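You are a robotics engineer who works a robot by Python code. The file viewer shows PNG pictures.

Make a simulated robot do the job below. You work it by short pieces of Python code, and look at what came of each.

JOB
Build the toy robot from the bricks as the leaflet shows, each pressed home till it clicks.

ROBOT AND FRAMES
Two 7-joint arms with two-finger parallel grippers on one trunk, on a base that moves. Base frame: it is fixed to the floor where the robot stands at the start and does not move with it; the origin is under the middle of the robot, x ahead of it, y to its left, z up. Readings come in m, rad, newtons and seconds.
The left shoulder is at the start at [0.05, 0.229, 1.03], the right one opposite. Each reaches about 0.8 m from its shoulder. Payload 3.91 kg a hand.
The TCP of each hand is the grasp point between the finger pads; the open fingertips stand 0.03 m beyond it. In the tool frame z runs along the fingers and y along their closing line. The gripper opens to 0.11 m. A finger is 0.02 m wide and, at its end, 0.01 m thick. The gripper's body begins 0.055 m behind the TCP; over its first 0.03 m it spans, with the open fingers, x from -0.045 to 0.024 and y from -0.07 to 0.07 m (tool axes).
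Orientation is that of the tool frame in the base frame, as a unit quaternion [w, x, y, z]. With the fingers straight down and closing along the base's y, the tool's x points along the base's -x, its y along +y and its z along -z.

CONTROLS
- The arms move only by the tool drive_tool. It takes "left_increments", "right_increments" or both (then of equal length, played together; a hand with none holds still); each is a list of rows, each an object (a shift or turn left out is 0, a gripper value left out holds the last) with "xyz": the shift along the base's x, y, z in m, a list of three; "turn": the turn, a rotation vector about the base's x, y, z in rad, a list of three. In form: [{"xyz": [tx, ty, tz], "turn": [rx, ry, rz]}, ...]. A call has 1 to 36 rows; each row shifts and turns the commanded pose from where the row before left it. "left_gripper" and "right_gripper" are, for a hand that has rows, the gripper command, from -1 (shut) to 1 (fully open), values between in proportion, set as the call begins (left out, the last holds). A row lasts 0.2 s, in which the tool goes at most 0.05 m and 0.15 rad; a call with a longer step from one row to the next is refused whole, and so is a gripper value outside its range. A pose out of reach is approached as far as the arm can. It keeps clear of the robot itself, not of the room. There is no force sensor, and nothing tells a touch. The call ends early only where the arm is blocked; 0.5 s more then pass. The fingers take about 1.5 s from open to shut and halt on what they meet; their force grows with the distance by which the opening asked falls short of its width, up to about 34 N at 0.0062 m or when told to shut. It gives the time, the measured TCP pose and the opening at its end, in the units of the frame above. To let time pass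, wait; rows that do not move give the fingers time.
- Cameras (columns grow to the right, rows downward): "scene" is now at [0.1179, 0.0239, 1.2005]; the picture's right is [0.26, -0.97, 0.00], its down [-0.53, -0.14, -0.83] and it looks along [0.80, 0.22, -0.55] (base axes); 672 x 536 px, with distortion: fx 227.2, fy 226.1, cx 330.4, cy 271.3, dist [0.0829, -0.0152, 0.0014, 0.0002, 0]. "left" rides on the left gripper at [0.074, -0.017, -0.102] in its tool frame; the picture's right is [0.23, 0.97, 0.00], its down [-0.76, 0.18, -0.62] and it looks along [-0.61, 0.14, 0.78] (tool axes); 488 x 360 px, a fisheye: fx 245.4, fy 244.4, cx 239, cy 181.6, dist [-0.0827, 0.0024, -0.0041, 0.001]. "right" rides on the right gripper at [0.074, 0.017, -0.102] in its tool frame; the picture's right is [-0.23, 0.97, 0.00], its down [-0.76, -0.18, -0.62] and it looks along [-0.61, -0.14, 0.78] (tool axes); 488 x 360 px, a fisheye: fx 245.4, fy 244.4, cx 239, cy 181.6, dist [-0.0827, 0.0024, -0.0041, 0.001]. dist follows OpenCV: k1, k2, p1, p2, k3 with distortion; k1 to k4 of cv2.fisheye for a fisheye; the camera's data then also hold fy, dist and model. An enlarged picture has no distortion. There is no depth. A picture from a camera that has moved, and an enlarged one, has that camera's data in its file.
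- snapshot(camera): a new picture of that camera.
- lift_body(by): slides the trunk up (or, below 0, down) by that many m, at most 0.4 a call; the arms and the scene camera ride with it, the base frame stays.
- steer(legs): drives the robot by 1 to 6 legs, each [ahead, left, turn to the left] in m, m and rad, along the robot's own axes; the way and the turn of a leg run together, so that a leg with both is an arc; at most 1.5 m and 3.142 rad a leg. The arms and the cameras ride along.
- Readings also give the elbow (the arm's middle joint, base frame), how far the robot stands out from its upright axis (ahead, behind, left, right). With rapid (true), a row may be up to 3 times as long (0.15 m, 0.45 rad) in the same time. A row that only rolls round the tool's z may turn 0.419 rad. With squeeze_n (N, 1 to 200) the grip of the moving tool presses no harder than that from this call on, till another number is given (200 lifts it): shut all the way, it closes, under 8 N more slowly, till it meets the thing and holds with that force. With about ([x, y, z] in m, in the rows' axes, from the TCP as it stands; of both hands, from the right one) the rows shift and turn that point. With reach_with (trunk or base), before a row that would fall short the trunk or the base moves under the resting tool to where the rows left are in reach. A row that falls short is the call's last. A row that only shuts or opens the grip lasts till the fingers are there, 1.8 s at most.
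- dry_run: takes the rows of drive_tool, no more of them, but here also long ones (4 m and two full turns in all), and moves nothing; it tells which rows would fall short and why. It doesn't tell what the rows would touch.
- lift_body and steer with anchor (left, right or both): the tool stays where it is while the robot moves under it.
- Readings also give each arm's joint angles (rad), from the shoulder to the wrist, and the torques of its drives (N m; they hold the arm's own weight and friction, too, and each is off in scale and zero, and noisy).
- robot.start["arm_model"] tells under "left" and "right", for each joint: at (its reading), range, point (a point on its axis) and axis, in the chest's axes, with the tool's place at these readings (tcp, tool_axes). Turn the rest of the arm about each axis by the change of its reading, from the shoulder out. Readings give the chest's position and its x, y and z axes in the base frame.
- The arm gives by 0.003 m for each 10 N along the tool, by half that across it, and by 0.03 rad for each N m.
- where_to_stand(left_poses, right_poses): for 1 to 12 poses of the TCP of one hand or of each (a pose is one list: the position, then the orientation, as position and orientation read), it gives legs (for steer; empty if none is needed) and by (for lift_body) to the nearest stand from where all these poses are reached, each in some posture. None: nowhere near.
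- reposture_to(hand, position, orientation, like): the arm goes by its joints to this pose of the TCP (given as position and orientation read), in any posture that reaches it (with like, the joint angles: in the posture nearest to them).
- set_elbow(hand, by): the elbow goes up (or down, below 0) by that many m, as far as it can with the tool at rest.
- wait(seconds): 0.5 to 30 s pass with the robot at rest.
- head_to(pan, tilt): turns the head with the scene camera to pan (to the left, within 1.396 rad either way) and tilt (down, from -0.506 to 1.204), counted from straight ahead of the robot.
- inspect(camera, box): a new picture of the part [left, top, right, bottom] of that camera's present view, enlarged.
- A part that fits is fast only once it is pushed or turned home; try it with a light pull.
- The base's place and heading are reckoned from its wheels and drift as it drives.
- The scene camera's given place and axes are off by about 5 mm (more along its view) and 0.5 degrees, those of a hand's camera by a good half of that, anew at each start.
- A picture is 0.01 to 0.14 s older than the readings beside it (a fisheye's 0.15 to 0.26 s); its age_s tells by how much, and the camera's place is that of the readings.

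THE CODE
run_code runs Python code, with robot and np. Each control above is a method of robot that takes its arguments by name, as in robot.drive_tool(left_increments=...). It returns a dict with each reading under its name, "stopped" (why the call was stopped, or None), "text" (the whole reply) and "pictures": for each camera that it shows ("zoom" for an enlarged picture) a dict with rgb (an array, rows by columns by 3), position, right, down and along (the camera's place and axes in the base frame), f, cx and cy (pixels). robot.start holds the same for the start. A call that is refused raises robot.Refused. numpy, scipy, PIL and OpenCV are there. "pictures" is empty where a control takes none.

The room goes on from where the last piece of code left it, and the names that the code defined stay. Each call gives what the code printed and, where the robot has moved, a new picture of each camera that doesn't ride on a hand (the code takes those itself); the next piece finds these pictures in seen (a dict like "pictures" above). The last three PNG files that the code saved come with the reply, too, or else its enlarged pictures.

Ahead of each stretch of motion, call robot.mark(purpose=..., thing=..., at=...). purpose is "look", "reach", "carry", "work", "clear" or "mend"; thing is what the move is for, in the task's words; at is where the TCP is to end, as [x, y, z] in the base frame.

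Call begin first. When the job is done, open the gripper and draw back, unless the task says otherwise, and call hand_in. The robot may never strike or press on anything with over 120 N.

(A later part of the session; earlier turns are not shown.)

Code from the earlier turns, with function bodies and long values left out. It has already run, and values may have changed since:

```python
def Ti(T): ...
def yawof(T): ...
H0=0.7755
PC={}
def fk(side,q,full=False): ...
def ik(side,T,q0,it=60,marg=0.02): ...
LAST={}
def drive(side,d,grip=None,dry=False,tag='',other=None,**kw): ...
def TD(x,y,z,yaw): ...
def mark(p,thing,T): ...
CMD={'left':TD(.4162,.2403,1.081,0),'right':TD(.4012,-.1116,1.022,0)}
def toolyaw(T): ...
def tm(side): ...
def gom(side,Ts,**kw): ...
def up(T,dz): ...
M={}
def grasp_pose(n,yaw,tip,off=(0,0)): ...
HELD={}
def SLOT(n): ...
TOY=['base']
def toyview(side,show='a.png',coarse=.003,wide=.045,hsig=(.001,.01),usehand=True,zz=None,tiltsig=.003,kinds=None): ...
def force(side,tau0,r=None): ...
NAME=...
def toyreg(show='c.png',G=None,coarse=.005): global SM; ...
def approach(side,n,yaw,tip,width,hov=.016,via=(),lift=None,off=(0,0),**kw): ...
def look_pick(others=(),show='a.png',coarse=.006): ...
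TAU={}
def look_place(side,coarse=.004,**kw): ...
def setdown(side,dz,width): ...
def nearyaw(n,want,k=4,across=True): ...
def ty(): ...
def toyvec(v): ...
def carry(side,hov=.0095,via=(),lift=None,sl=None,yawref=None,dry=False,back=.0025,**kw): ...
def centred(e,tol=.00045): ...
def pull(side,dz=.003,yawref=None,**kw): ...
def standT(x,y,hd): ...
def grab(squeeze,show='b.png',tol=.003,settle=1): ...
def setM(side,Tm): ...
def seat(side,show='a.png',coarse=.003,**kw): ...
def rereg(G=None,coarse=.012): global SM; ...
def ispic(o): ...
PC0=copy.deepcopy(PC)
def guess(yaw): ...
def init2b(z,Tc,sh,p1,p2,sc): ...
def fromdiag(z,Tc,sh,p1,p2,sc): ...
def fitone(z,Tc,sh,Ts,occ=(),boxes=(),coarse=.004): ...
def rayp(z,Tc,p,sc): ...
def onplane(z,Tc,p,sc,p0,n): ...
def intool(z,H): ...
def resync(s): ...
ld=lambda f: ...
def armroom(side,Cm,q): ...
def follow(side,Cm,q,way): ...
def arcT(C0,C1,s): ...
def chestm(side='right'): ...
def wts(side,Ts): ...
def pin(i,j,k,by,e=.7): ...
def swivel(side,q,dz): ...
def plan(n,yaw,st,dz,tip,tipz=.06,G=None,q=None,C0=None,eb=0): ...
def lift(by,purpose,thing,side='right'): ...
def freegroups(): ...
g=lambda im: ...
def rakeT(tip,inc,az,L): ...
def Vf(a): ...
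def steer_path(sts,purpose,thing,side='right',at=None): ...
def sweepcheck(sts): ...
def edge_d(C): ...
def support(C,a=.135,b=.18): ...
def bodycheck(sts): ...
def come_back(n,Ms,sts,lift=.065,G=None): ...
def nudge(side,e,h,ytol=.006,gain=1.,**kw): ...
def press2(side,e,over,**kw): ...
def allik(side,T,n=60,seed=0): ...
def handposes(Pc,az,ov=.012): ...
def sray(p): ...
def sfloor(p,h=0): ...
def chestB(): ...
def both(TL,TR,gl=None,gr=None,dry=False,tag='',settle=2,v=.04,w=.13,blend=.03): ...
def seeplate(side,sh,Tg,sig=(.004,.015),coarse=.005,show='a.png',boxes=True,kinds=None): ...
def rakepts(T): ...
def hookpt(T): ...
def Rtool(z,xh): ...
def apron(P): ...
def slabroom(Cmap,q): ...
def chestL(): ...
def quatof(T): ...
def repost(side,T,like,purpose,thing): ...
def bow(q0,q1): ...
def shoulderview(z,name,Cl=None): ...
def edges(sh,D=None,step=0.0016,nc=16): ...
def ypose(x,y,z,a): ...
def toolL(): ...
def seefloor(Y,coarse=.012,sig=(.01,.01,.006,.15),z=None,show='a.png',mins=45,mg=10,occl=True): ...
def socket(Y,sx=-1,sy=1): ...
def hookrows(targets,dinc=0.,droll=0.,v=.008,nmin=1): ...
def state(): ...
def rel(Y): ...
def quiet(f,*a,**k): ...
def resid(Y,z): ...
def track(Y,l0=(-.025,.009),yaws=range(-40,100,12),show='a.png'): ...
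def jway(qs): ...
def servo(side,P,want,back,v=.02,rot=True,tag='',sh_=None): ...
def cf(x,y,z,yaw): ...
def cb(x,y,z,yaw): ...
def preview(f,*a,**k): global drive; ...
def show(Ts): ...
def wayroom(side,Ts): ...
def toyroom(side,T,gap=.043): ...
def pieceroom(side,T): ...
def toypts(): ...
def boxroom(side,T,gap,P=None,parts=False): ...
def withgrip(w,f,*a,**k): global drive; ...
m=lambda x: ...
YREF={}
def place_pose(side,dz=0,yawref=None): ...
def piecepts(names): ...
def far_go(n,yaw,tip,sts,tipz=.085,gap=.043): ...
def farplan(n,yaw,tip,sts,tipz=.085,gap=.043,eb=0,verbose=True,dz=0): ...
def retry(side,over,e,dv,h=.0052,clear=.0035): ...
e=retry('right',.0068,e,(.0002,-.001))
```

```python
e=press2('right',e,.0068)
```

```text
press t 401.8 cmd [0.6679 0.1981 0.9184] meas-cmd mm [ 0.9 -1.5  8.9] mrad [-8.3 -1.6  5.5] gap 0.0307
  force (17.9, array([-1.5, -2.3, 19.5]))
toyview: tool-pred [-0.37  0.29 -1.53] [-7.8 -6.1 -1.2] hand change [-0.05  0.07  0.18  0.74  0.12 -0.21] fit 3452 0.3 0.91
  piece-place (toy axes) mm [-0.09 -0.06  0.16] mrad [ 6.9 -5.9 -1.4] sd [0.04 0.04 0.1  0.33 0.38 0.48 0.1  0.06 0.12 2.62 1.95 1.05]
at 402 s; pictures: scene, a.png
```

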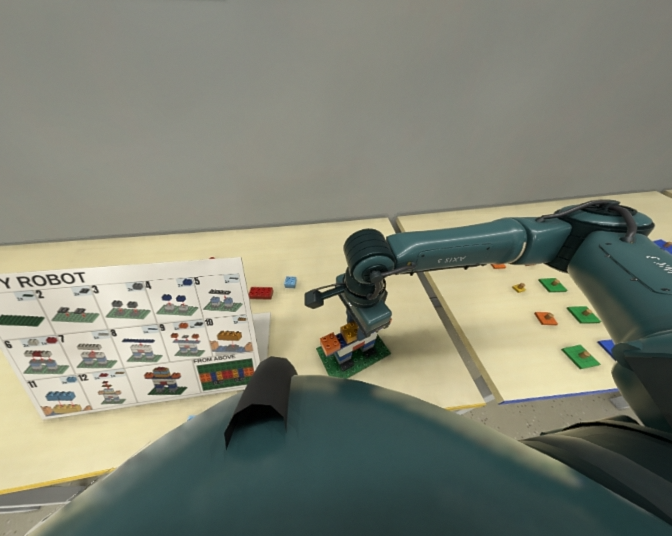

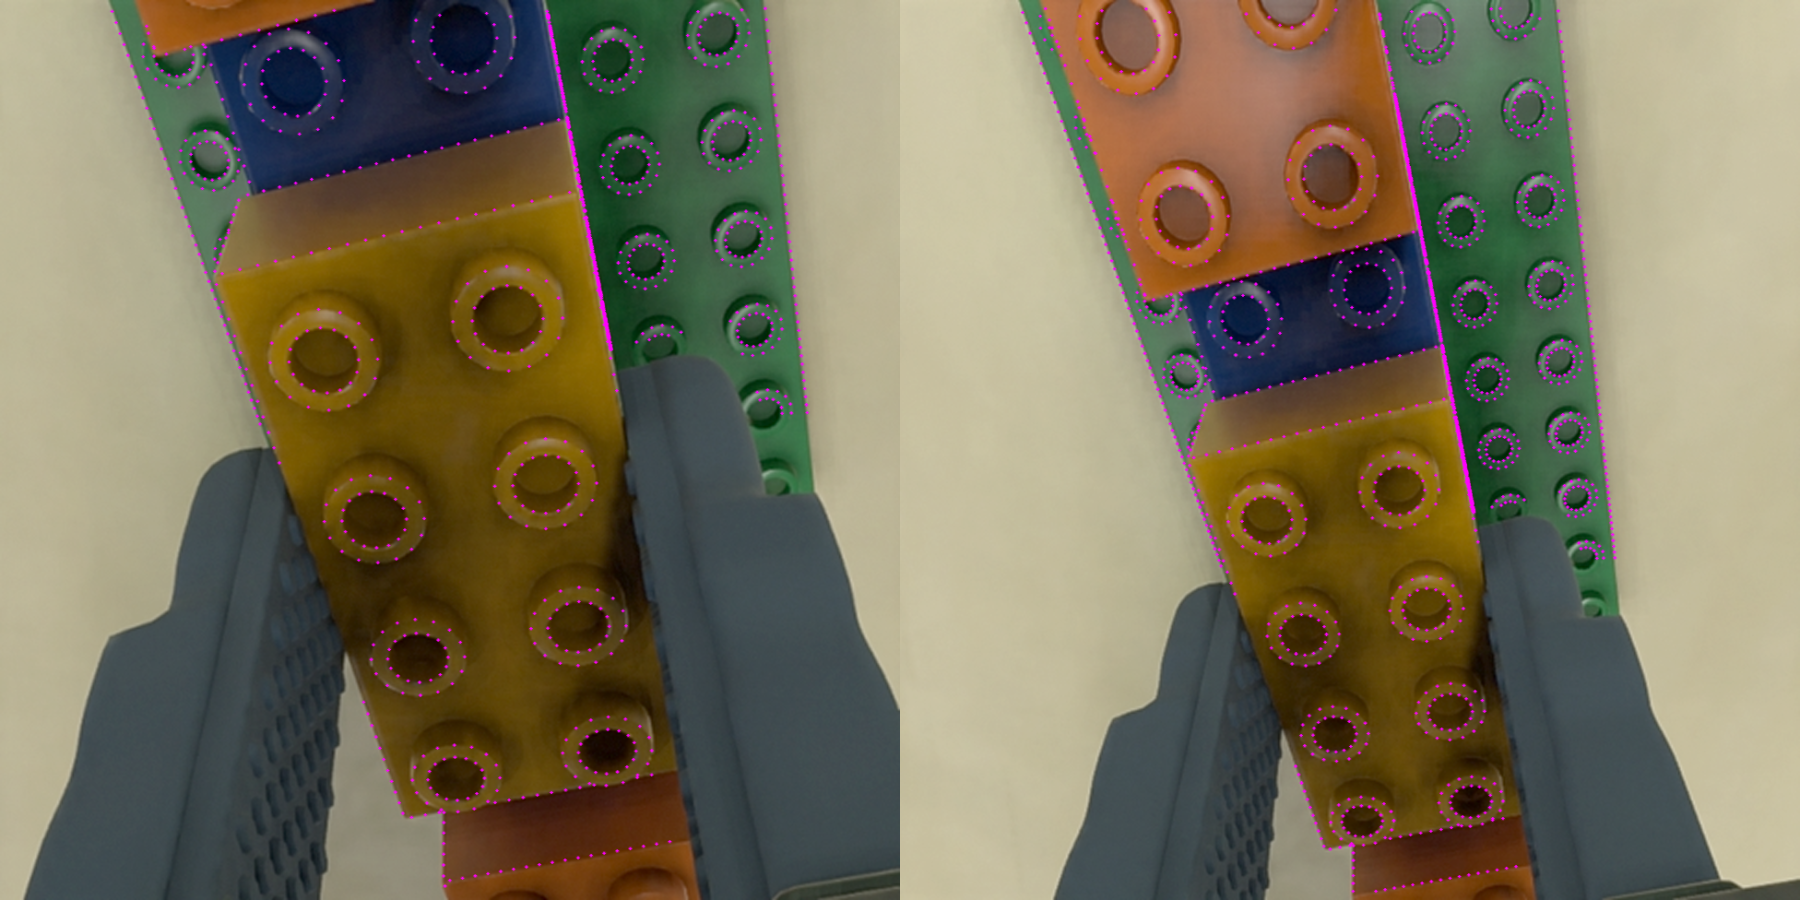

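```python
z0=LAST['right_position'][2];e=pull('right',dz=.003);rose=LAST['right_position'][2]-z0
if e[2]<.0007 and rose>.0012:
    setdown('right',min(.003,max(.002,rose)),.043);YREF.clear();toyreg()
def evalpick(n,yaw,tip,gap,Cm=None,G=None,side='right',q=None):
    Cm=chestm(side) if Cm is None else Cm;q=np.array(LAST[side+'_joint angles']) if q is None else q
    G=grasp_pose(n,yaw,tip) if G is None else G;T0=Cm@fk(side,q)
    qs,err=follow(side,Cm,q,[up(T0,.04),up(G,.05)]);qd,e2=follow(side,Cm,qs[-1],[G]);rd=[armroom(side,Cm,q_)[0] for q_ in [qs[-1]]+qd]
    oth=[k for k in PC if k not in TOY and k!=n and not PC[k].get('held')]
    print(n,round(np.degrees(toolyaw(G))),'ik',round(float(max(err,e2)),4),{k:round(float(min(r[k] for r in rd)),3) for k in rd[0]},'others',boxroom(side,G,gap,piecepts(oth)),np.round(qd[-1],2))
for y_ in (-9,-99,81): evalpick('lb1',nearyaw('lb1',np.radians(y_)),.0085,.043)
R0=PC0['red24']['T'] if isinstance(PC0['red24'],dict) else PC0['red24'];print(R0[:3,3],np.degrees(yawof(R0)))
for y_,gp in ((83.1,.043),(-6.9,.075),(-96.9,.043)):
    G=TD(.8714,.4421,H0+.0385,np.radians(y_));evalpick('red24',0,0,gp,G=G);evalpick('red24',0,0,gp,G=R0@Ti(PC['red24']['T'])@G)
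```

```text
pull t 402.7 cmd [0.6679 0.1981 0.9281] meas-cmd mm [ 1.2 -1.7  0.8] mrad [-6.6  4.4  5.5] gap 0.0307
  force (-3.3, array([ 0.6,  0.7, -3.8])) hand rose mm 1.6
toyview: tool-pred [-0.35  0.34 -1.22] [-7.4 -5.6 -1.5] hand change [ 0.02  0.02 -0.03  0.79 -0.17 -0.15] fit 3452 0.3 0.91
  piece-place (toy axes) mm [-0.08 -0.08  0.26] mrad [ 7.4 -5.6 -1.6] sd [0.04 0.04 0.11 0.33 0.39 0.49 0.1  0.06 0.12 2.69 1.97 1.06]
set down t 403.3 cmd [0.6679 0.1981 0.9261] meas-cmd mm [ 1.1 -1.7  2.4] mrad [-8.9  1.1  4.4] gap 0.0307
open t 403.9 cmd [0.6679 0.1981 0.9261] meas-cmd mm [ 1.2 -1.7  2.4] mrad [-8.9  1.1  4.4] gap 0.0435
scenereg [ 1.59 -0.5   1.66] [ 1.4  3.6 -1.1] 653 0.2 0.98
toy moved [ 0.04 -0.47 -1.85] 2561 0.77
lb1 -9 ik 0.0 {'upper': 0.21, 'fore': 0.085, 'wrist': 0.102, 'hand': 0.039} others 0.024 [ 1.23 -0.18 -1.59  0.5  -1.77  1.3  -2.16]
lb1 -99 ik 0.0 {'upper': 0.21, 'fore': 0.085, 'wrist': 0.102, 'hand': 0.093} others 0.037 [ 1.21 -0.18 -1.51  0.5  -1.85  1.32 -0.6 ]
lb1 81 ik 0.2207 {'upper': 0.324, 'fore': 0.138, 'wrist': 0.143, 'hand': 0.15} others 0.037 [ 1.69  0.09 -2.32  1.13 -1.5   0.89 -2.98]
[0.9154 0.3892 0.7755] -10.10181989630429
red24 83 ik 0.1973 {'upper': 0.261, 'fore': 0.07, 'wrist': 0.075, 'hand': 0.082} others 0.054 [ 1.64 -0.12 -2.33  0.97 -1.39  0.92 -2.98]
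red24 -10 ik 0.0131 {'upper': 0.17, 'fore': 0.053, 'wrist': 0.096, 'hand': 0.042} others 0.0 [ 1.24 -0.38 -1.58  0.15 -1.74  1.26 -2.28]
red24 -7 ik 0.0148 {'upper': 0.169, 'fore': 0.007, 'wrist': 0.05, 'hand': 0.0} others 0.023 [ 1.21 -0.38 -1.57  0.37 -1.82  1.28 -2.12]
red24 -100 ik 0.013 {'upper': 0.17, 'fore': 0.054, 'wrist': 0.096, 'hand': 0.096} others 0.018 [ 1.24 -0.38 -1.58  0.15 -1.74  1.26 -0.71]
red24 -97 ik 0.0147 {'upper': 0.169, 'fore': 0.007, 'wrist': 0.05, 'hand': 0.051} others 0.054 [ 1.21 -0.38 -1.57  0.37 -1.82  1.28 -0.55]
red24 170 ik 0.0129 {'upper': 0.17, 'fore': 0.054, 'wrist': 0.096, 'hand': 0.119} others 0.0 [ 1.24 -0.38 -1.58  0.15 -1.74  1.26  0.86]
at 404 s; pictures: scene, a.png, c.png
```

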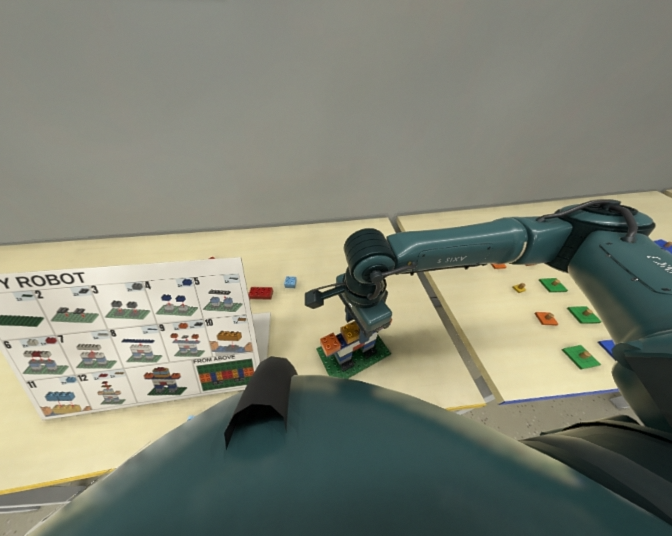

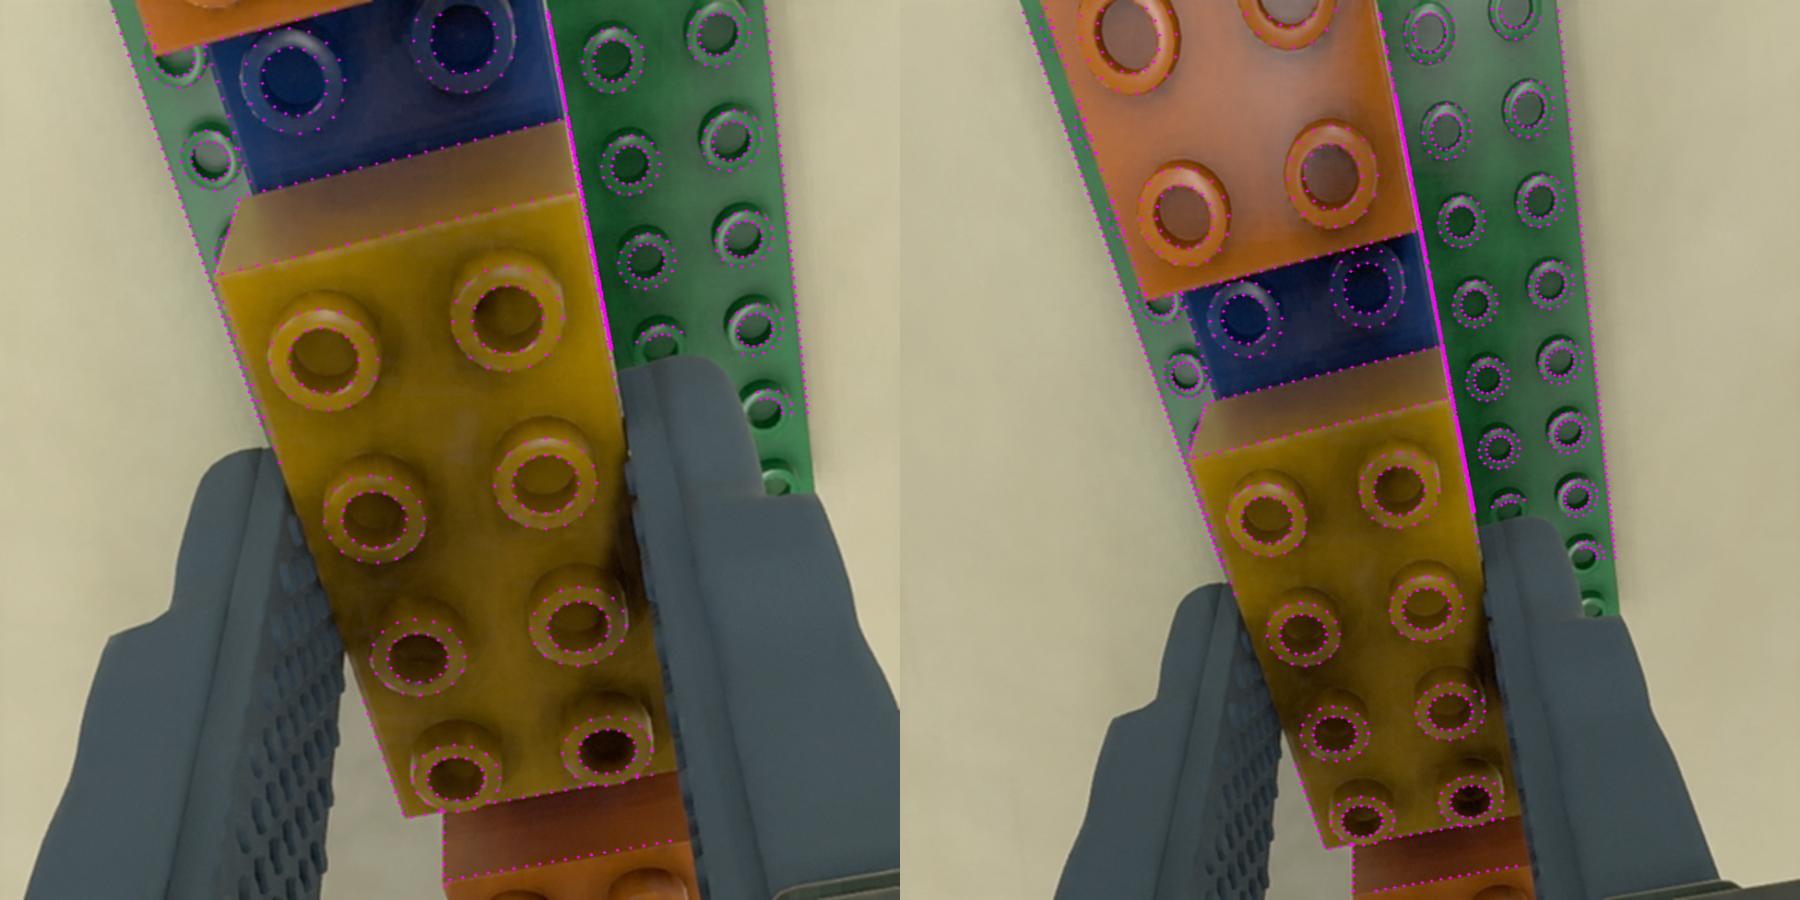

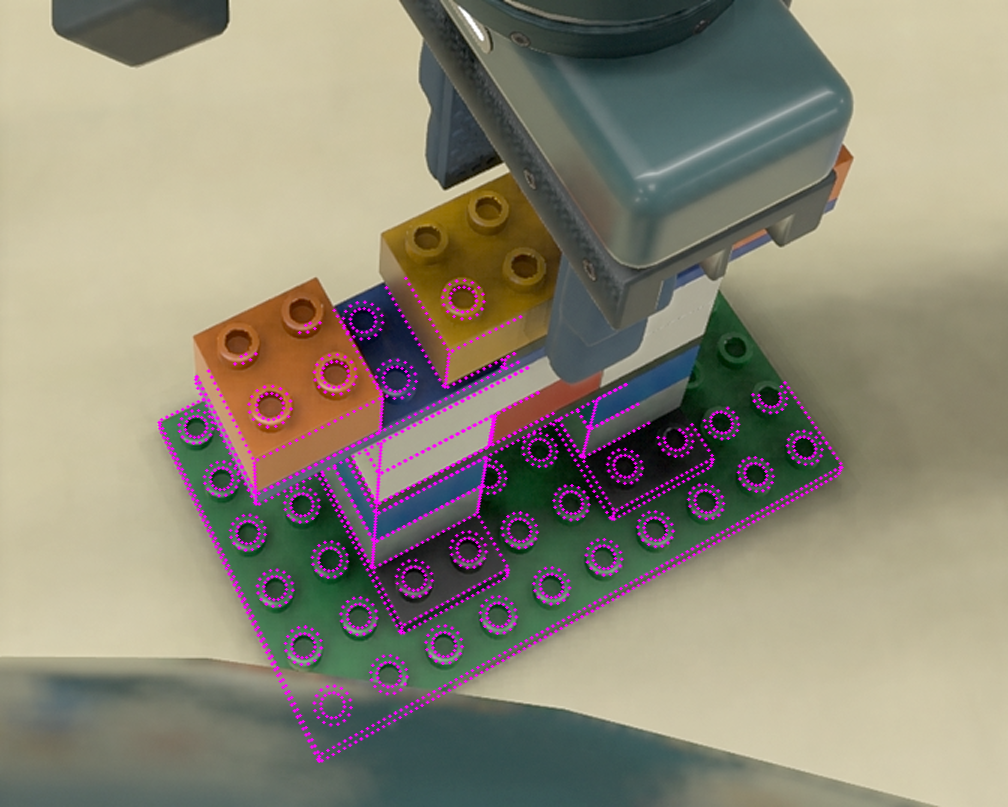

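```python
print(robot.start['arm_model']['left']['range'],robot.start['arm_model']['right']['range'])
zc=chestm()[2,3];qL=np.array(LAST['left_joint angles']);qR=np.array(LAST['right_joint angles'])
def reach(side,Cm,q,G,pre=.06):
    T0=Cm@fk(side,q);qs,err=follow(side,Cm,q,[up(G,pre)]);qd,e2=follow(side,Cm,qs[-1],[G]);rd=[armroom(side,Cm,q_)[0] for q_ in [qs[-1]]+qd]
    return f"e{max(err,e2):.3f} r{min(min(r.values()) for r in rd):.3f} q2 {qd[-1][1]:.2f} q4 {max(q_[3] for q_ in [qs[-1]]+qd):.2f} q7 {qd[-1][6]:.2f}"
B=PC['base']['T']
def slotG(n,dz,yaw): p=(B@SLOT(n))[:3,3];return TD(p[0],p[1],p[2]+dz,yaw)
GA=TD(.8714,.4421,H0+.0385,np.radians(-6.9));GB=R0@Ti(PC['red24']['T'])@GA
for st in [(.342,.271,7),(.33,.272,15),(.31,.272,20),(.29,.272,25),(.33,.272,25),(.30,.30,30),(.29,.305,45),(.29,.25,15)]:
    Cm=standT(*st);Cm[2,3]=zc;print(st,round(float(edge_d(Cm)-support(Cm)),3))
    print('   R lb1',reach('right',Cm,qR,grasp_pose('lb1',nearyaw('lb1',np.radians(-99)),.0085)),'| R toy',reach('right',Cm,qR,slotG('ypl',.0372,ty()),.03))
    print('   R red',reach('right',Cm,qR,GA,.04),'|',reach('right',Cm,qR,GB,.04))
    print('   L lbF',reach('left',Cm,qL,grasp_pose('lbF',nearyaw('lbF',np.radians(-7)),.0085)),'| L toy',reach('left',Cm,qL,slotG('lbF',.0385,ty()),.03))
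```

```text
[[-1.15192, 2.96706], [-0.40143, 2.56563], [-2.56563, 2.56563], [0.03491, 2.51327], [-2.86234, 2.86234], [-2.00713, 2.00713], [-3.00197, 3.00197]] [[-1.15192, 2.96706], [-0.40143, 2.56563], [-2.56563, 2.56563], [0.03491, 2.51327], [-2.86234, 2.86234], [-2.00713, 2.00713], [-3.00197, 3.00197]]
(0.342, 0.271, 7) 0.042
   R lb1 e0.000 r0.084 q2 -0.19 q4 0.69 q7 -0.62 | R toy e0.000 r0.130 q2 0.71 q4 2.27 q7 -0.30
   R red e0.016 r0.003 q2 -0.38 q4 0.39 q7 -2.12 | e0.037 r0.053 q2 -0.38 q4 0.27 q7 -0.72
   L lbF e0.026 r0.050 q2 2.55 q4 2.49 q7 1.69 | L toy e0.188 r0.055 q2 2.55 q4 2.30 q7 0.30
(0.33, 0.272, 15) 0.032
   R lb1 e0.000 r0.088 q2 0.09 q4 0.91 q7 -0.47 | R toy e0.000 r0.130 q2 0.90 q4 2.35 q7 -0.26
   R red e0.000 r0.008 q2 -0.22 q4 0.62 q7 -2.08 | e0.000 r0.065 q2 -0.14 q4 0.58 q7 -0.61
   L lbF e0.044 r0.061 q2 2.55 q4 2.36 q7 1.33 | L toy e0.228 r0.074 q2 2.55 q4 2.31 q7 0.18
(0.31, 0.272, 20) 0.039
   R lb1 e0.000 r0.088 q2 0.21 q4 0.94 q7 -0.46 | R toy e0.000 r0.130 q2 1.02 q4 2.36 q7 -0.29
   R red e0.000 r0.008 q2 -0.08 q4 0.68 q7 -2.05 | e0.000 r0.067 q2 0.00 q4 0.63 q7 -0.58
   L lbF e0.064 r0.076 q2 2.55 q4 2.27 q7 1.10 | L toy e0.258 r0.099 q2 2.55 q4 2.38 q7 0.24
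(0.29, 0.272, 25) 0.049
   R lb1 e0.000 r0.088 q2 0.32 q4 0.96 q7 -0.47 | R toy e0.000 r0.130 q2 1.16 q4 2.37 q7 -0.33
   R red e0.000 r0.008 q2 0.06 q4 0.73 q7 -2.03 | e0.000 r0.069 q2 0.14 q4 0.68 q7 -0.56
   L lbF e0.089 r0.097 q2 2.55 q4 2.20 q7 0.92 | L toy e0.288 r0.128 q2 2.55 q4 2.38 q7 0.17
(0.33, 0.272, 25) 0.009
   R lb1 e0.000 r0.088 q2 0.42 q4 1.20 q7 -0.29 | R toy e0.001 r0.130 q2 1.15 q4 2.49 q7 -0.19
   R red e0.000 r0.008 q2 0.17 q4 1.00 q7 -1.82 | e0.000 r0.087 q2 0.28 q4 0.99 q7 -0.34
   L lbF e0.075 r0.084 q2 2.55 q4 2.29 q7 1.04 | L toy e0.273 r0.110 q2 2.55 q4 2.44 q7 0.22
(0.3, 0.3, 30) 0.028
   R lb1 e0.000 r0.088 q2 0.60 q4 1.25 q7 -0.34 | R toy e0.003 r0.129 q2 1.42 q4 2.49 q7 -0.36
   R red e0.000 r0.008 q2 0.38 q4 1.11 q7 -1.83 | e0.000 r0.084 q2 0.48 q4 1.06 q7 -0.37
   L lbF e0.120 r0.117 q2 2.55 q4 2.26 q7 0.90 | L toy e0.327 r0.151 q2 2.55 q4 2.44 q7 0.16
(0.29, 0.305, 45) 0.019
   R lb1 e0.000 r0.088 q2 1.05 q4 1.51 q7 -0.24 | R toy e0.039 r0.108 q2 2.14 q4 2.49 q7 -0.56
   R red e0.000 r0.008 q2 0.83 q4 1.42 q7 -1.69 | e0.000 r0.091 q2 0.94 q4 1.37 q7 -0.24
   L lbF e0.192 r0.183 q2 2.55 q4 2.26 q7 0.65 | L toy e0.396 r0.223 q2 2.55 q4 2.49 q7 0.03
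(0.29, 0.25, 15) 0.073
   R lb1 e0.014 r0.074 q2 -0.10 q4 0.35 q7 -0.67 | R toy e0.000 r0.130 q2 0.82 q4 2.18 q7 -0.35
   R red e0.040 r-0.002 q2 -0.38 q4 0.36 q7 -2.29 | e0.042 r0.049 q2 -0.27 q4 0.35 q7 -0.76
   L lbF e0.040 r0.063 q2 2.55 q4 2.22 q7 1.12 | L toy e0.221 r0.085 q2 2.55 q4 2.24 q7 0.09
at 404 s; pictures: none, as the robot has not moved
```

```python
GA=TD(.8714,.4421,H0+.0385,np.radians(-96.9));GB=R0@Ti(PC['red24']['T'])@GA
res=ik('left',fk('left',qL),np.array([1.3,2.0,-1.3,2.35,1.5,-1.5,.3]));print(res)
qL2=res[0]
for st in [(.342,.271,7),(.335,.272,13),(.325,.272,17),(.31,.272,20),(.32,.272,22),(.29,.272,25),(.33,.272,25),(.29,.305,45)]:
    Cm=standT(*st);Cm[2,3]=zc;print(st,round(float(edge_d(Cm)-support(Cm)),3))
    print('   R lb1',reach('right',Cm,qR,grasp_pose('lb1',nearyaw('lb1',np.radians(-99)),.0085)),'| R toy',reach('right',Cm,qR,slotG('ypl',.0372,ty()),.03))
    print('   R red',reach('right',Cm,qR,GA,.04),'|',reach('right',Cm,qR,GB,.04))
    print('   L lbF',reach('left',Cm,qL2,grasp_pose('lbF',nearyaw('lbF',np.radians(-7)),.0085)),'| L toy',reach('left',Cm,qL2,slotG('lbF',.0385,ty()),.03))
```

```text
(array([ 1.3962,  1.7336, -0.9746,  2.3541,  1.8929, -1.8505,  0.4853]), np.float64(3.9550829576107126e-08))
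(0.342, 0.271, 7) 0.042
   R lb1 e0.000 r0.084 q2 -0.19 q4 0.69 q7 -0.62 | R toy e0.000 r0.130 q2 0.71 q4 2.27 q7 -0.30
   R red e0.016 r0.006 q2 -0.38 q4 0.39 q7 -0.55 | e0.038 r0.053 q2 -0.38 q4 0.26 q7 0.85
   L lbF e0.019 r0.044 q2 0.97 q4 2.49 q7 0.78 | L toy e0.000 r0.064 q2 -0.04 q4 1.73 q7 0.43
(0.335, 0.272, 13) 0.032
   R lb1 e0.000 r0.088 q2 0.03 q4 0.88 q7 -0.48 | R toy e0.000 r0.130 q2 0.85 q4 2.34 q7 -0.26
   R red e0.000 r0.005 q2 -0.31 q4 0.56 q7 -0.56 | e0.000 r0.058 q2 -0.24 q4 0.52 q7 0.89
   L lbF e0.009 r0.044 q2 0.97 q4 2.40 q7 0.86 | L toy e0.001 r0.092 q2 -0.15 q4 1.61 q7 0.32
(0.325, 0.272, 17) 0.032
   R lb1 e0.000 r0.088 q2 0.15 q4 0.94 q7 -0.45 | R toy e0.000 r0.130 q2 0.95 q4 2.36 q7 -0.26
   R red e0.000 r0.013 q2 -0.15 q4 0.67 q7 -0.48 | e0.000 r0.068 q2 -0.06 q4 0.64 q7 1.00
   L lbF e0.002 r0.044 q2 0.90 q4 2.32 q7 0.90 | L toy e0.002 r0.112 q2 -0.23 q4 1.52 q7 0.24
(0.31, 0.272, 20) 0.039
   R lb1 e0.000 r0.088 q2 0.21 q4 0.94 q7 -0.46 | R toy e0.000 r0.130 q2 1.02 q4 2.36 q7 -0.29
   R red e0.000 r0.013 q2 -0.08 q4 0.68 q7 -0.48 | e0.000 r0.067 q2 -0.00 q4 0.63 q7 0.99
   L lbF e0.000 r0.044 q2 0.81 q4 2.22 q7 0.85 | L toy e0.001 r0.128 q2 -0.30 q4 1.41 q7 0.15
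(0.32, 0.272, 22) 0.025
   R lb1 e0.000 r0.088 q2 0.30 q4 1.06 q7 -0.38 | R toy e0.000 r0.130 q2 1.07 q4 2.42 q7 -0.24
   R red e0.000 r0.023 q2 0.04 q4 0.84 q7 -0.37 | e0.000 r0.079 q2 0.14 q4 0.81 q7 1.11
   L lbF e0.000 r0.044 q2 0.79 q4 2.23 q7 0.85 | L toy e0.004 r0.126 q2 -0.33 q4 1.42 q7 0.15
(0.29, 0.272, 25) 0.049
   R lb1 e0.000 r0.088 q2 0.32 q4 0.96 q7 -0.47 | R toy e0.000 r0.130 q2 1.16 q4 2.37 q7 -0.33
   R red e0.000 r0.014 q2 0.06 q4 0.73 q7 -0.46 | e0.000 r0.068 q2 0.13 q4 0.68 q7 1.00
   L lbF e0.000 r0.044 q2 0.66 q4 2.08 q7 0.77 | L toy e0.025 r0.134 q2 -0.38 q4 1.26 q7 0.04
(0.33, 0.272, 25) 0.009
   R lb1 e0.000 r0.088 q2 0.42 q4 1.20 q7 -0.29 | R toy e0.001 r0.130 q2 1.15 q4 2.49 q7 -0.19
   R red e0.000 r0.031 q2 0.17 q4 1.00 q7 -0.26 | e0.000 r0.086 q2 0.27 q4 0.99 q7 1.22
   L lbF e0.000 r0.044 q2 0.75 q4 2.22 q7 0.82 | L toy e0.008 r0.127 q2 -0.37 q4 1.42 q7 0.14
(0.29, 0.305, 45) 0.019
   R lb1 e0.000 r0.088 q2 1.05 q4 1.51 q7 -0.24 | R toy e0.039 r0.108 q2 2.14 q4 2.49 q7 -0.56
   R red e0.000 r0.039 q2 0.83 q4 1.43 q7 -0.13 | e0.000 r0.090 q2 0.93 q4 1.37 q7 1.32
   L lbF e0.000 r0.044 q2 0.18 q4 1.78 q7 0.62 | L toy e0.195 r0.025 q2 -0.38 q4 1.47 q7 0.16
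at 404 s; pictures: none, as the robot has not moved
```

```python
yaw=nearyaw('lb1',np.radians(-99));G=grasp_pose('lb1',yaw,.0085)
via=[up(tm('right'),.04),TD(.79,.26,.945,np.radians(-83)),TD(.895,.348,.875,yaw)]
Ts,gp,kw=preview(approach,'right','lb1',yaw,.0085,.0435,via=via);wayroom('right',Ts);P=toypts()
rm=[boxroom('right',T,.0435,P) for T in Ts];print(rm);show(Ts)
r=gom('right',via+[G],dry=True);print(r['text'])
if min(rm[1:])>.012 and 'short' not in r['text']:
    approach('right','lb1',yaw,.0085,.0435,via=via);look_pick(coarse=.008);print(LAST['right_joint angles'],LAST['chest position'])
```

```text
ik err 0.0 {'upper': 0.224, 'fore': 0.088, 'wrist': 0.086, 'hand': 0.034} end q [ 1.25 -0.12 -1.51  0.62 -1.83  1.37 -0.54] toy room 0.018
[0.007, 0.024, 0.019, 0.039, 0.072, 0.097, 0.109, 0.128, 0.154, 0.172, 0.169, 0.169, 0.169]
[0.6765 0.1959 0.9419] -67.9
[0.6899 0.2035 0.9614] -69.7
[0.7215 0.2213 0.9562] -73.9
[0.753  0.2391 0.9511] -78.1
[0.784  0.2573 0.9448] -82.2
[0.811  0.2776 0.931 ] -86.2
[0.8359 0.2985 0.9144] -90.0
[0.8609 0.3194 0.8978] -93.7
[0.8858 0.3403 0.8812] -97.5
[0.9051 0.3564 0.8589] -98.9
[0.9051 0.3564 0.8406] -98.9
[0.9051 0.3564 0.8406] -98.9
[0.9051 0.3564 0.8406] -98.9
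dry 13 every row is in reach
every row is in reach
dry 13 every row is in reach
hover lb1 t 406.9 cmd [0.8956 0.3599 0.8431] meas-cmd mm [ 1.8 -1.2  1.1] mrad [-3.9  4.5  2.7] gap 0.0435
locate: map-pred mm [ 0.3  -0.29  0.37] mrad [-1.4  1.9 10. ] sd [0.13 0.11 0.19 2.08 2.17 1.78] 305 0.42 0.89 tips above table 35.5
[1.257, -0.131, -1.51, 0.595, -1.831, 1.377, -0.555] [0.3353, 0.2718, 1.1918]
at 407 s; pictures: scene, a.png
```

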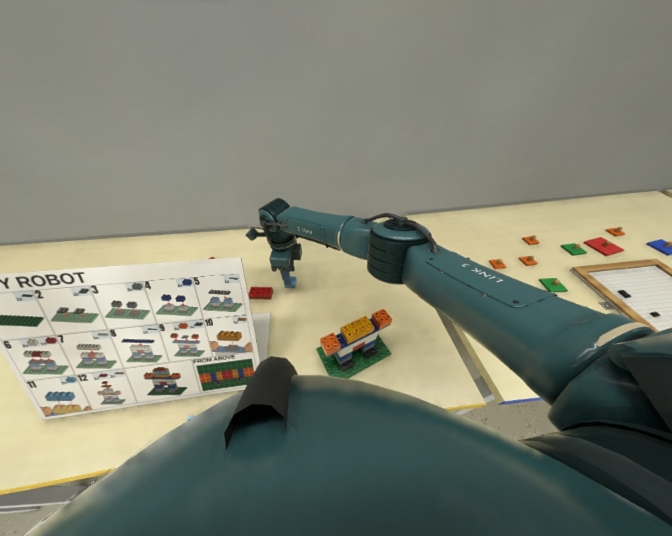

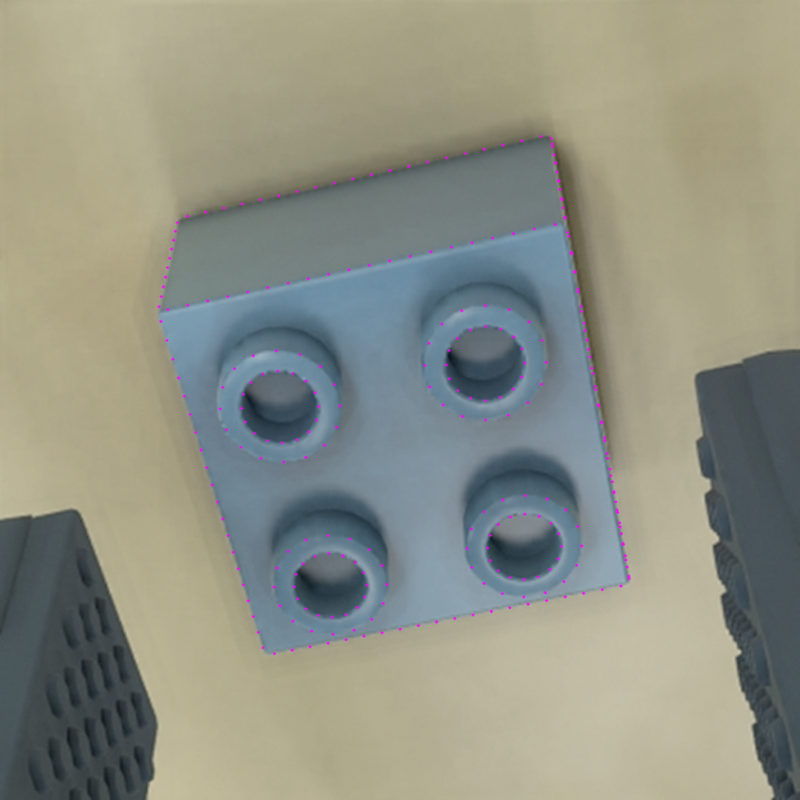

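```python
grab(30,tol=.0035)
T=tm('right');yr=ty();P_=place_pose('right',yawref=yr);print(P_[:3,3],np.degrees(toolyaw(P_)))
via=[up(T,.035),TD(.84,.29,.925,np.radians(-90)),TD(.74,.225,.975,np.radians(-76))]
Ts,gp,kw=preview(carry,'right',via=via,yawref=yr,hov=.0105,dry=True);wayroom('right',Ts);P=toypts()
print([round(float(pieceroom('right',T)),3) for T in Ts]);print([boxroom('right',T,.031,P) for T in Ts]);show(Ts)
```

```text
down t 408.0 cmd [0.8953 0.3601 0.8161] meas-cmd mm [ 1.2 -2.4  1.6] mrad [-3.7  7.4 -6.8] gap 0.0435
locate: map-pred mm [-0.97 -1.37  1.2 ] mrad [-1.5  2.5 -8.6] sd [0.09 0.05 0.15 2.13 2.06 1.81] 300 0.38 0.75 tips above table 9.7
  off in tool axes [-1.5 -0.7 -1.2]
close t 408.9 cmd [0.8953 0.3601 0.8161] meas-cmd mm [ 1.2 -2.4  1.5] mrad [-3.7  7.4  1.8] gap 0.0305
inhand: bottom centre in tool mm [ 1.45  0.15 38.34] mrad [-9.2  4.7 -2.5] change [-0.59 -0.05  1.36  4.64 -9.23 -6.12] sd [0.09 0.13 0.17 2.82 3.7  2.63] 244 0.48 0.72
[0.6827 0.1783 0.9411] -68.01719313241107
  ik err 0.0 {'upper': 0.217, 'fore': 0.087, 'wrist': 0.092, 'hand': 0.037} end q [ 1.32  0.76 -1.48  2.27 -1.77  1.62 -0.34] toy room 0.022
[0.203, 0.201, 0.181, 0.166, 0.156, 0.127, 0.096, 0.067, 0.043, 0.028, 0.027, 0.015, 0.01, 0.008, 0.006, 0.006, 0.006]
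[0.166, 0.166, 0.146, 0.128, 0.116, 0.106, 0.086, 0.06, 0.043, 0.037, 0.035, 0.024, 0.019, 0.016, 0.015, 0.015, 0.015]
[0.9042 0.3551 0.8313] -99.4
[0.9014 0.3522 0.854 ] -99.0
[0.882  0.3325 0.8752] -96.1
[0.8631 0.3134 0.8976] -93.4
[0.8437 0.2943 0.9195] -90.6
[0.8187 0.2762 0.9356] -87.0
[0.7917 0.2586 0.9491] -83.2
[0.7647 0.241  0.9627] -79.5
[0.7367 0.2234 0.9734] -75.7
[0.7063 0.2062 0.9739] -72.3
[0.676  0.1889 0.9722] -68.9
[0.6729 0.1824 0.9606] -68.0
[0.6765 0.1809 0.9556] -68.0
[0.6785 0.1801 0.9529] -68.0
[0.6794 0.1797 0.9516] -68.0
[0.6794 0.1797 0.9516] -68.0
[0.6794 0.1797 0.9516] -68.0
at 409 s; pictures: scene, b.png
```

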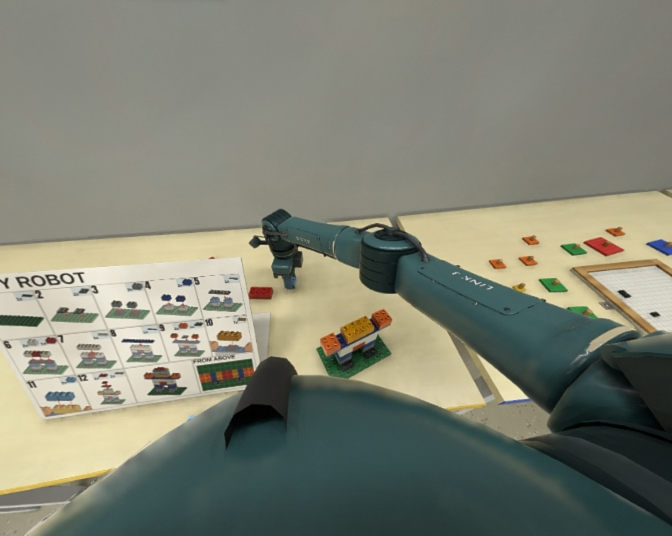

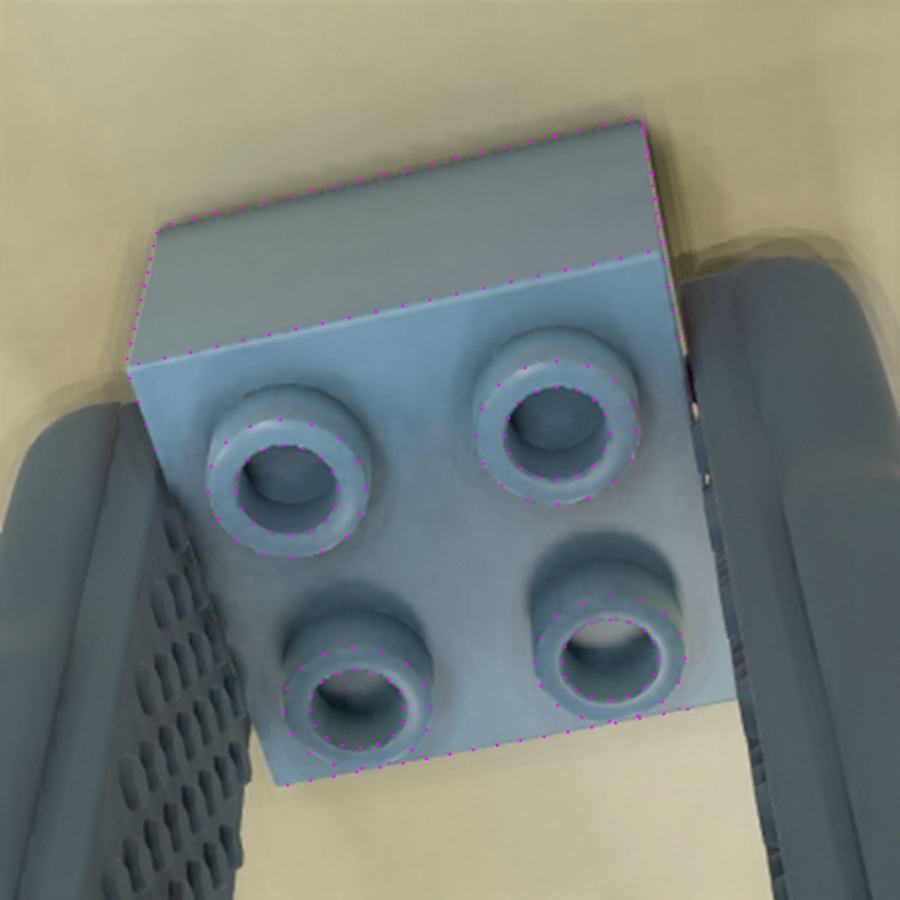

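```python
carry('right',via=via,yawref=yr,hov=.0105);e=look_place('right',coarse=.006)
e=nudge('right',e,.0056);print(centred(e,.0006))
```

```text
dry 17 every row is in reach
carry lb1 t 412.4 cmd [0.6717 0.1833 0.9539] meas-cmd mm [ 0.8 -0.6  1. ] mrad [-4.4  7.8  4. ] gap 0.0305
inhand: bottom centre in tool mm [ 1.27  0.22 38.47] mrad [-13.1  -1.6  -3.4] change [ 0.07 -0.18 -0.12 -6.27 -3.85  0.91] sd [0.08 0.1  0.15 2.39 3.52 2.47] 243 0.34 0.81
toyview: tool-pred [-0.53  1.51 -0.79] [-5.3  4.1 -0.6] hand change [-0.01  0.02 -0.01 -0.26 -0.57  0.16] fit 2407 0.36 0.88
  piece-place (toy axes) mm [-3.82 -2.58  9.58] mrad [ 7.9 -5.2  0.5] sd [0.04 0.03 0.09 0.28 0.28 0.4  0.07 0.1  0.14 2.3  3.13 2.26]
trim t 413.1 cmd [0.6756 0.1807 0.9499] meas-cmd mm [ 0.6 -3.   1.2] mrad [-5.  10.6  4.5] gap 0.0305
toyview: tool-pred [-0.82 -0.96 -0.34] [-5.1  3.9  0.8] hand change [-0.    0.02  0.03  0.03  0.4  -0.37] fit 3408 0.3 0.87
  piece-place (toy axes) mm [ 0.6  -1.12  5.29] mrad [ 7.7 -5.1  0.9] sd [0.04 0.03 0.09 0.27 0.32 0.37 0.08 0.1  0.15 2.36 3.34 2.31]
  NOT centred [ 0.55 -1.12]
False
at 413 s; pictures: scene, a.png
```

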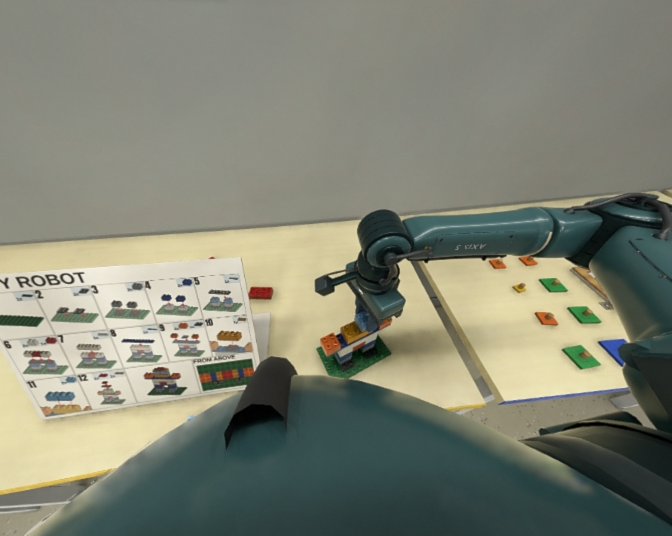

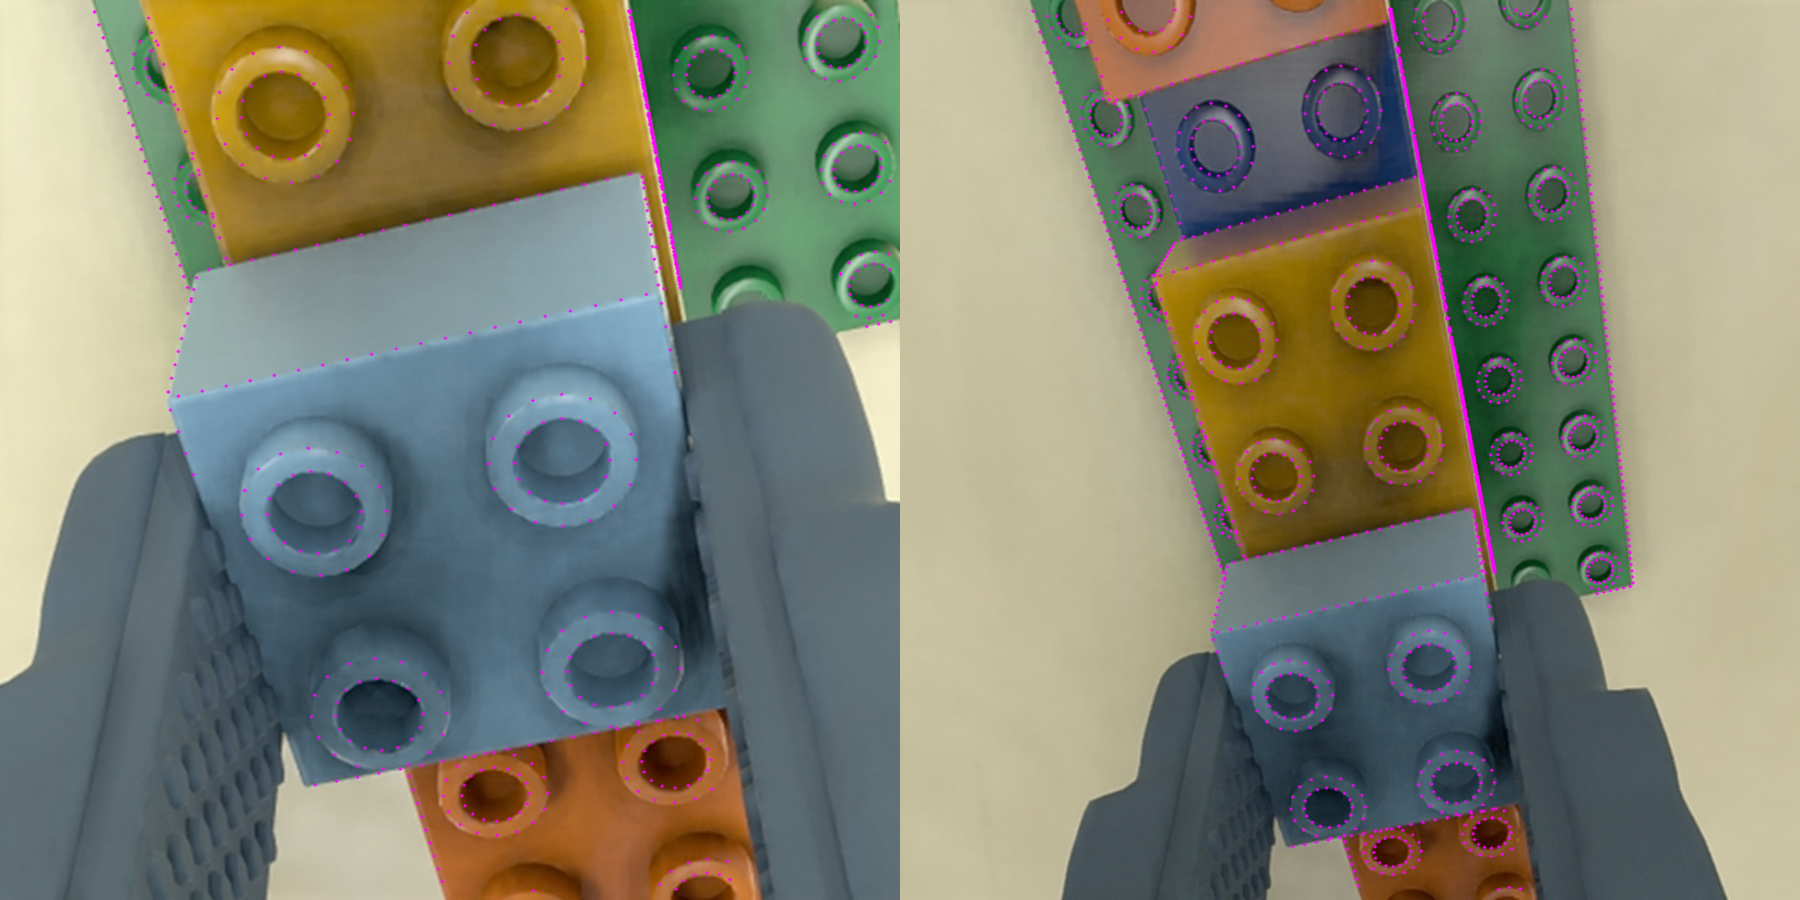

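```python
e=nudge('right',e,.0049,gain=.75)
if centred(e,.0006): e=press2('right',e,.0062)
```

```text
trim t 413.8 cmd [0.6762 0.1814 0.9495] meas-cmd mm [-0.1 -1.6  1.5] mrad [-4.4  7.8  3.8] gap 0.0305
toyview: tool-pred [ 1.32  0.45 -0.14] [-5.5  4.7 -0.7] hand change [-0.02  0.07  0.11  0.71  1.47 -0.35] fit 3208 0.46 0.8
  piece-place (toy axes) mm [0.2  1.06 4.86] mrad [ 5.4 -4.4 -0.1] sd [0.04 0.03 0.09 0.27 0.31 0.4  0.08 0.11 0.15 2.44 3.54 2.32]
  NOT centred [0.15 1.06]
at 414 s; pictures: scene, a.png
```

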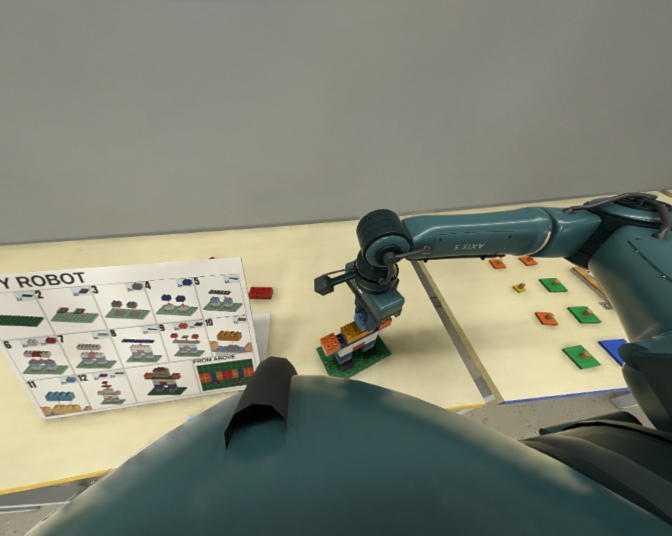

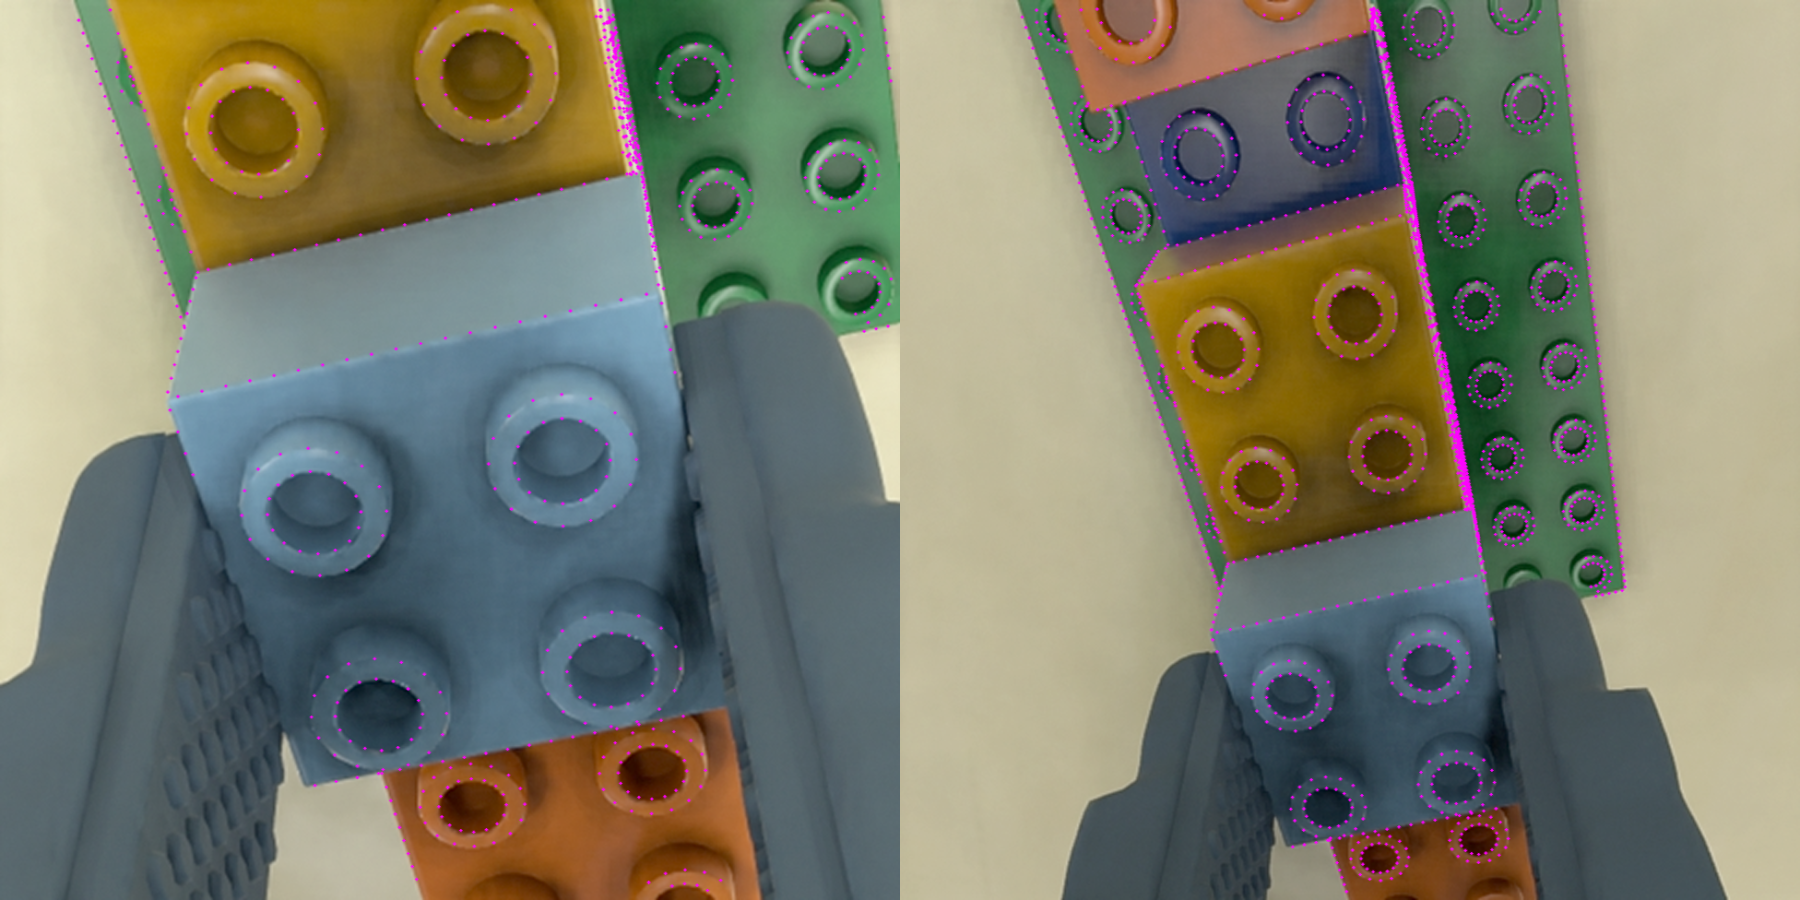

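```python
def press3(side,e,dv,over,**kw):
    """sideways by dv (toy axes) first, then straight down"""
    mark('work',NAME[HELD[side]['n']],up(CMD[side],-e[2]));tot=e[2]+over;n=max(2,int(np.ceil((tot-.0015)/.004)))
    v=M[side][:3,:3]@toyvec([dv[0],dv[1],0]);rows=np.zeros((n+4,6));rows[0,:2]=v[:2];rows[1,2]=-.0015;rows[2:n+2,2]=-(tot-.0015)/n
    r=drive(side,rows,tag='press');print('  force',force(side,TAU[side]))
    Tm,e,zz=seat(side,**kw);return e
e=press3('right',e,(-.0001,-.00085),.0062)
```

```text
press t 415.3 cmd [0.6754 0.1811 0.9384] meas-cmd mm [ 1.6 -0.9 10.9] mrad [-6.6  4.5  4.4] gap 0.0305
  force (22.7, array([ 0.2, -3.5, 24.1]))
toyview: tool-pred [1.33 0.57 2.51] [-7.8  1.1  0.4] hand change [-0.14  0.03  0.08  0.42  9.3  -0.87] fit 3070 0.42 0.83
  piece-place (toy axes) mm [0.2  1.16 4.08] mrad [-1.5 -7.5 -0.5] sd [0.04 0.03 0.08 0.27 0.31 0.4  0.07 0.11 0.15 2.43 3.07 2.29]
at 415 s; pictures: scene, a.png
```

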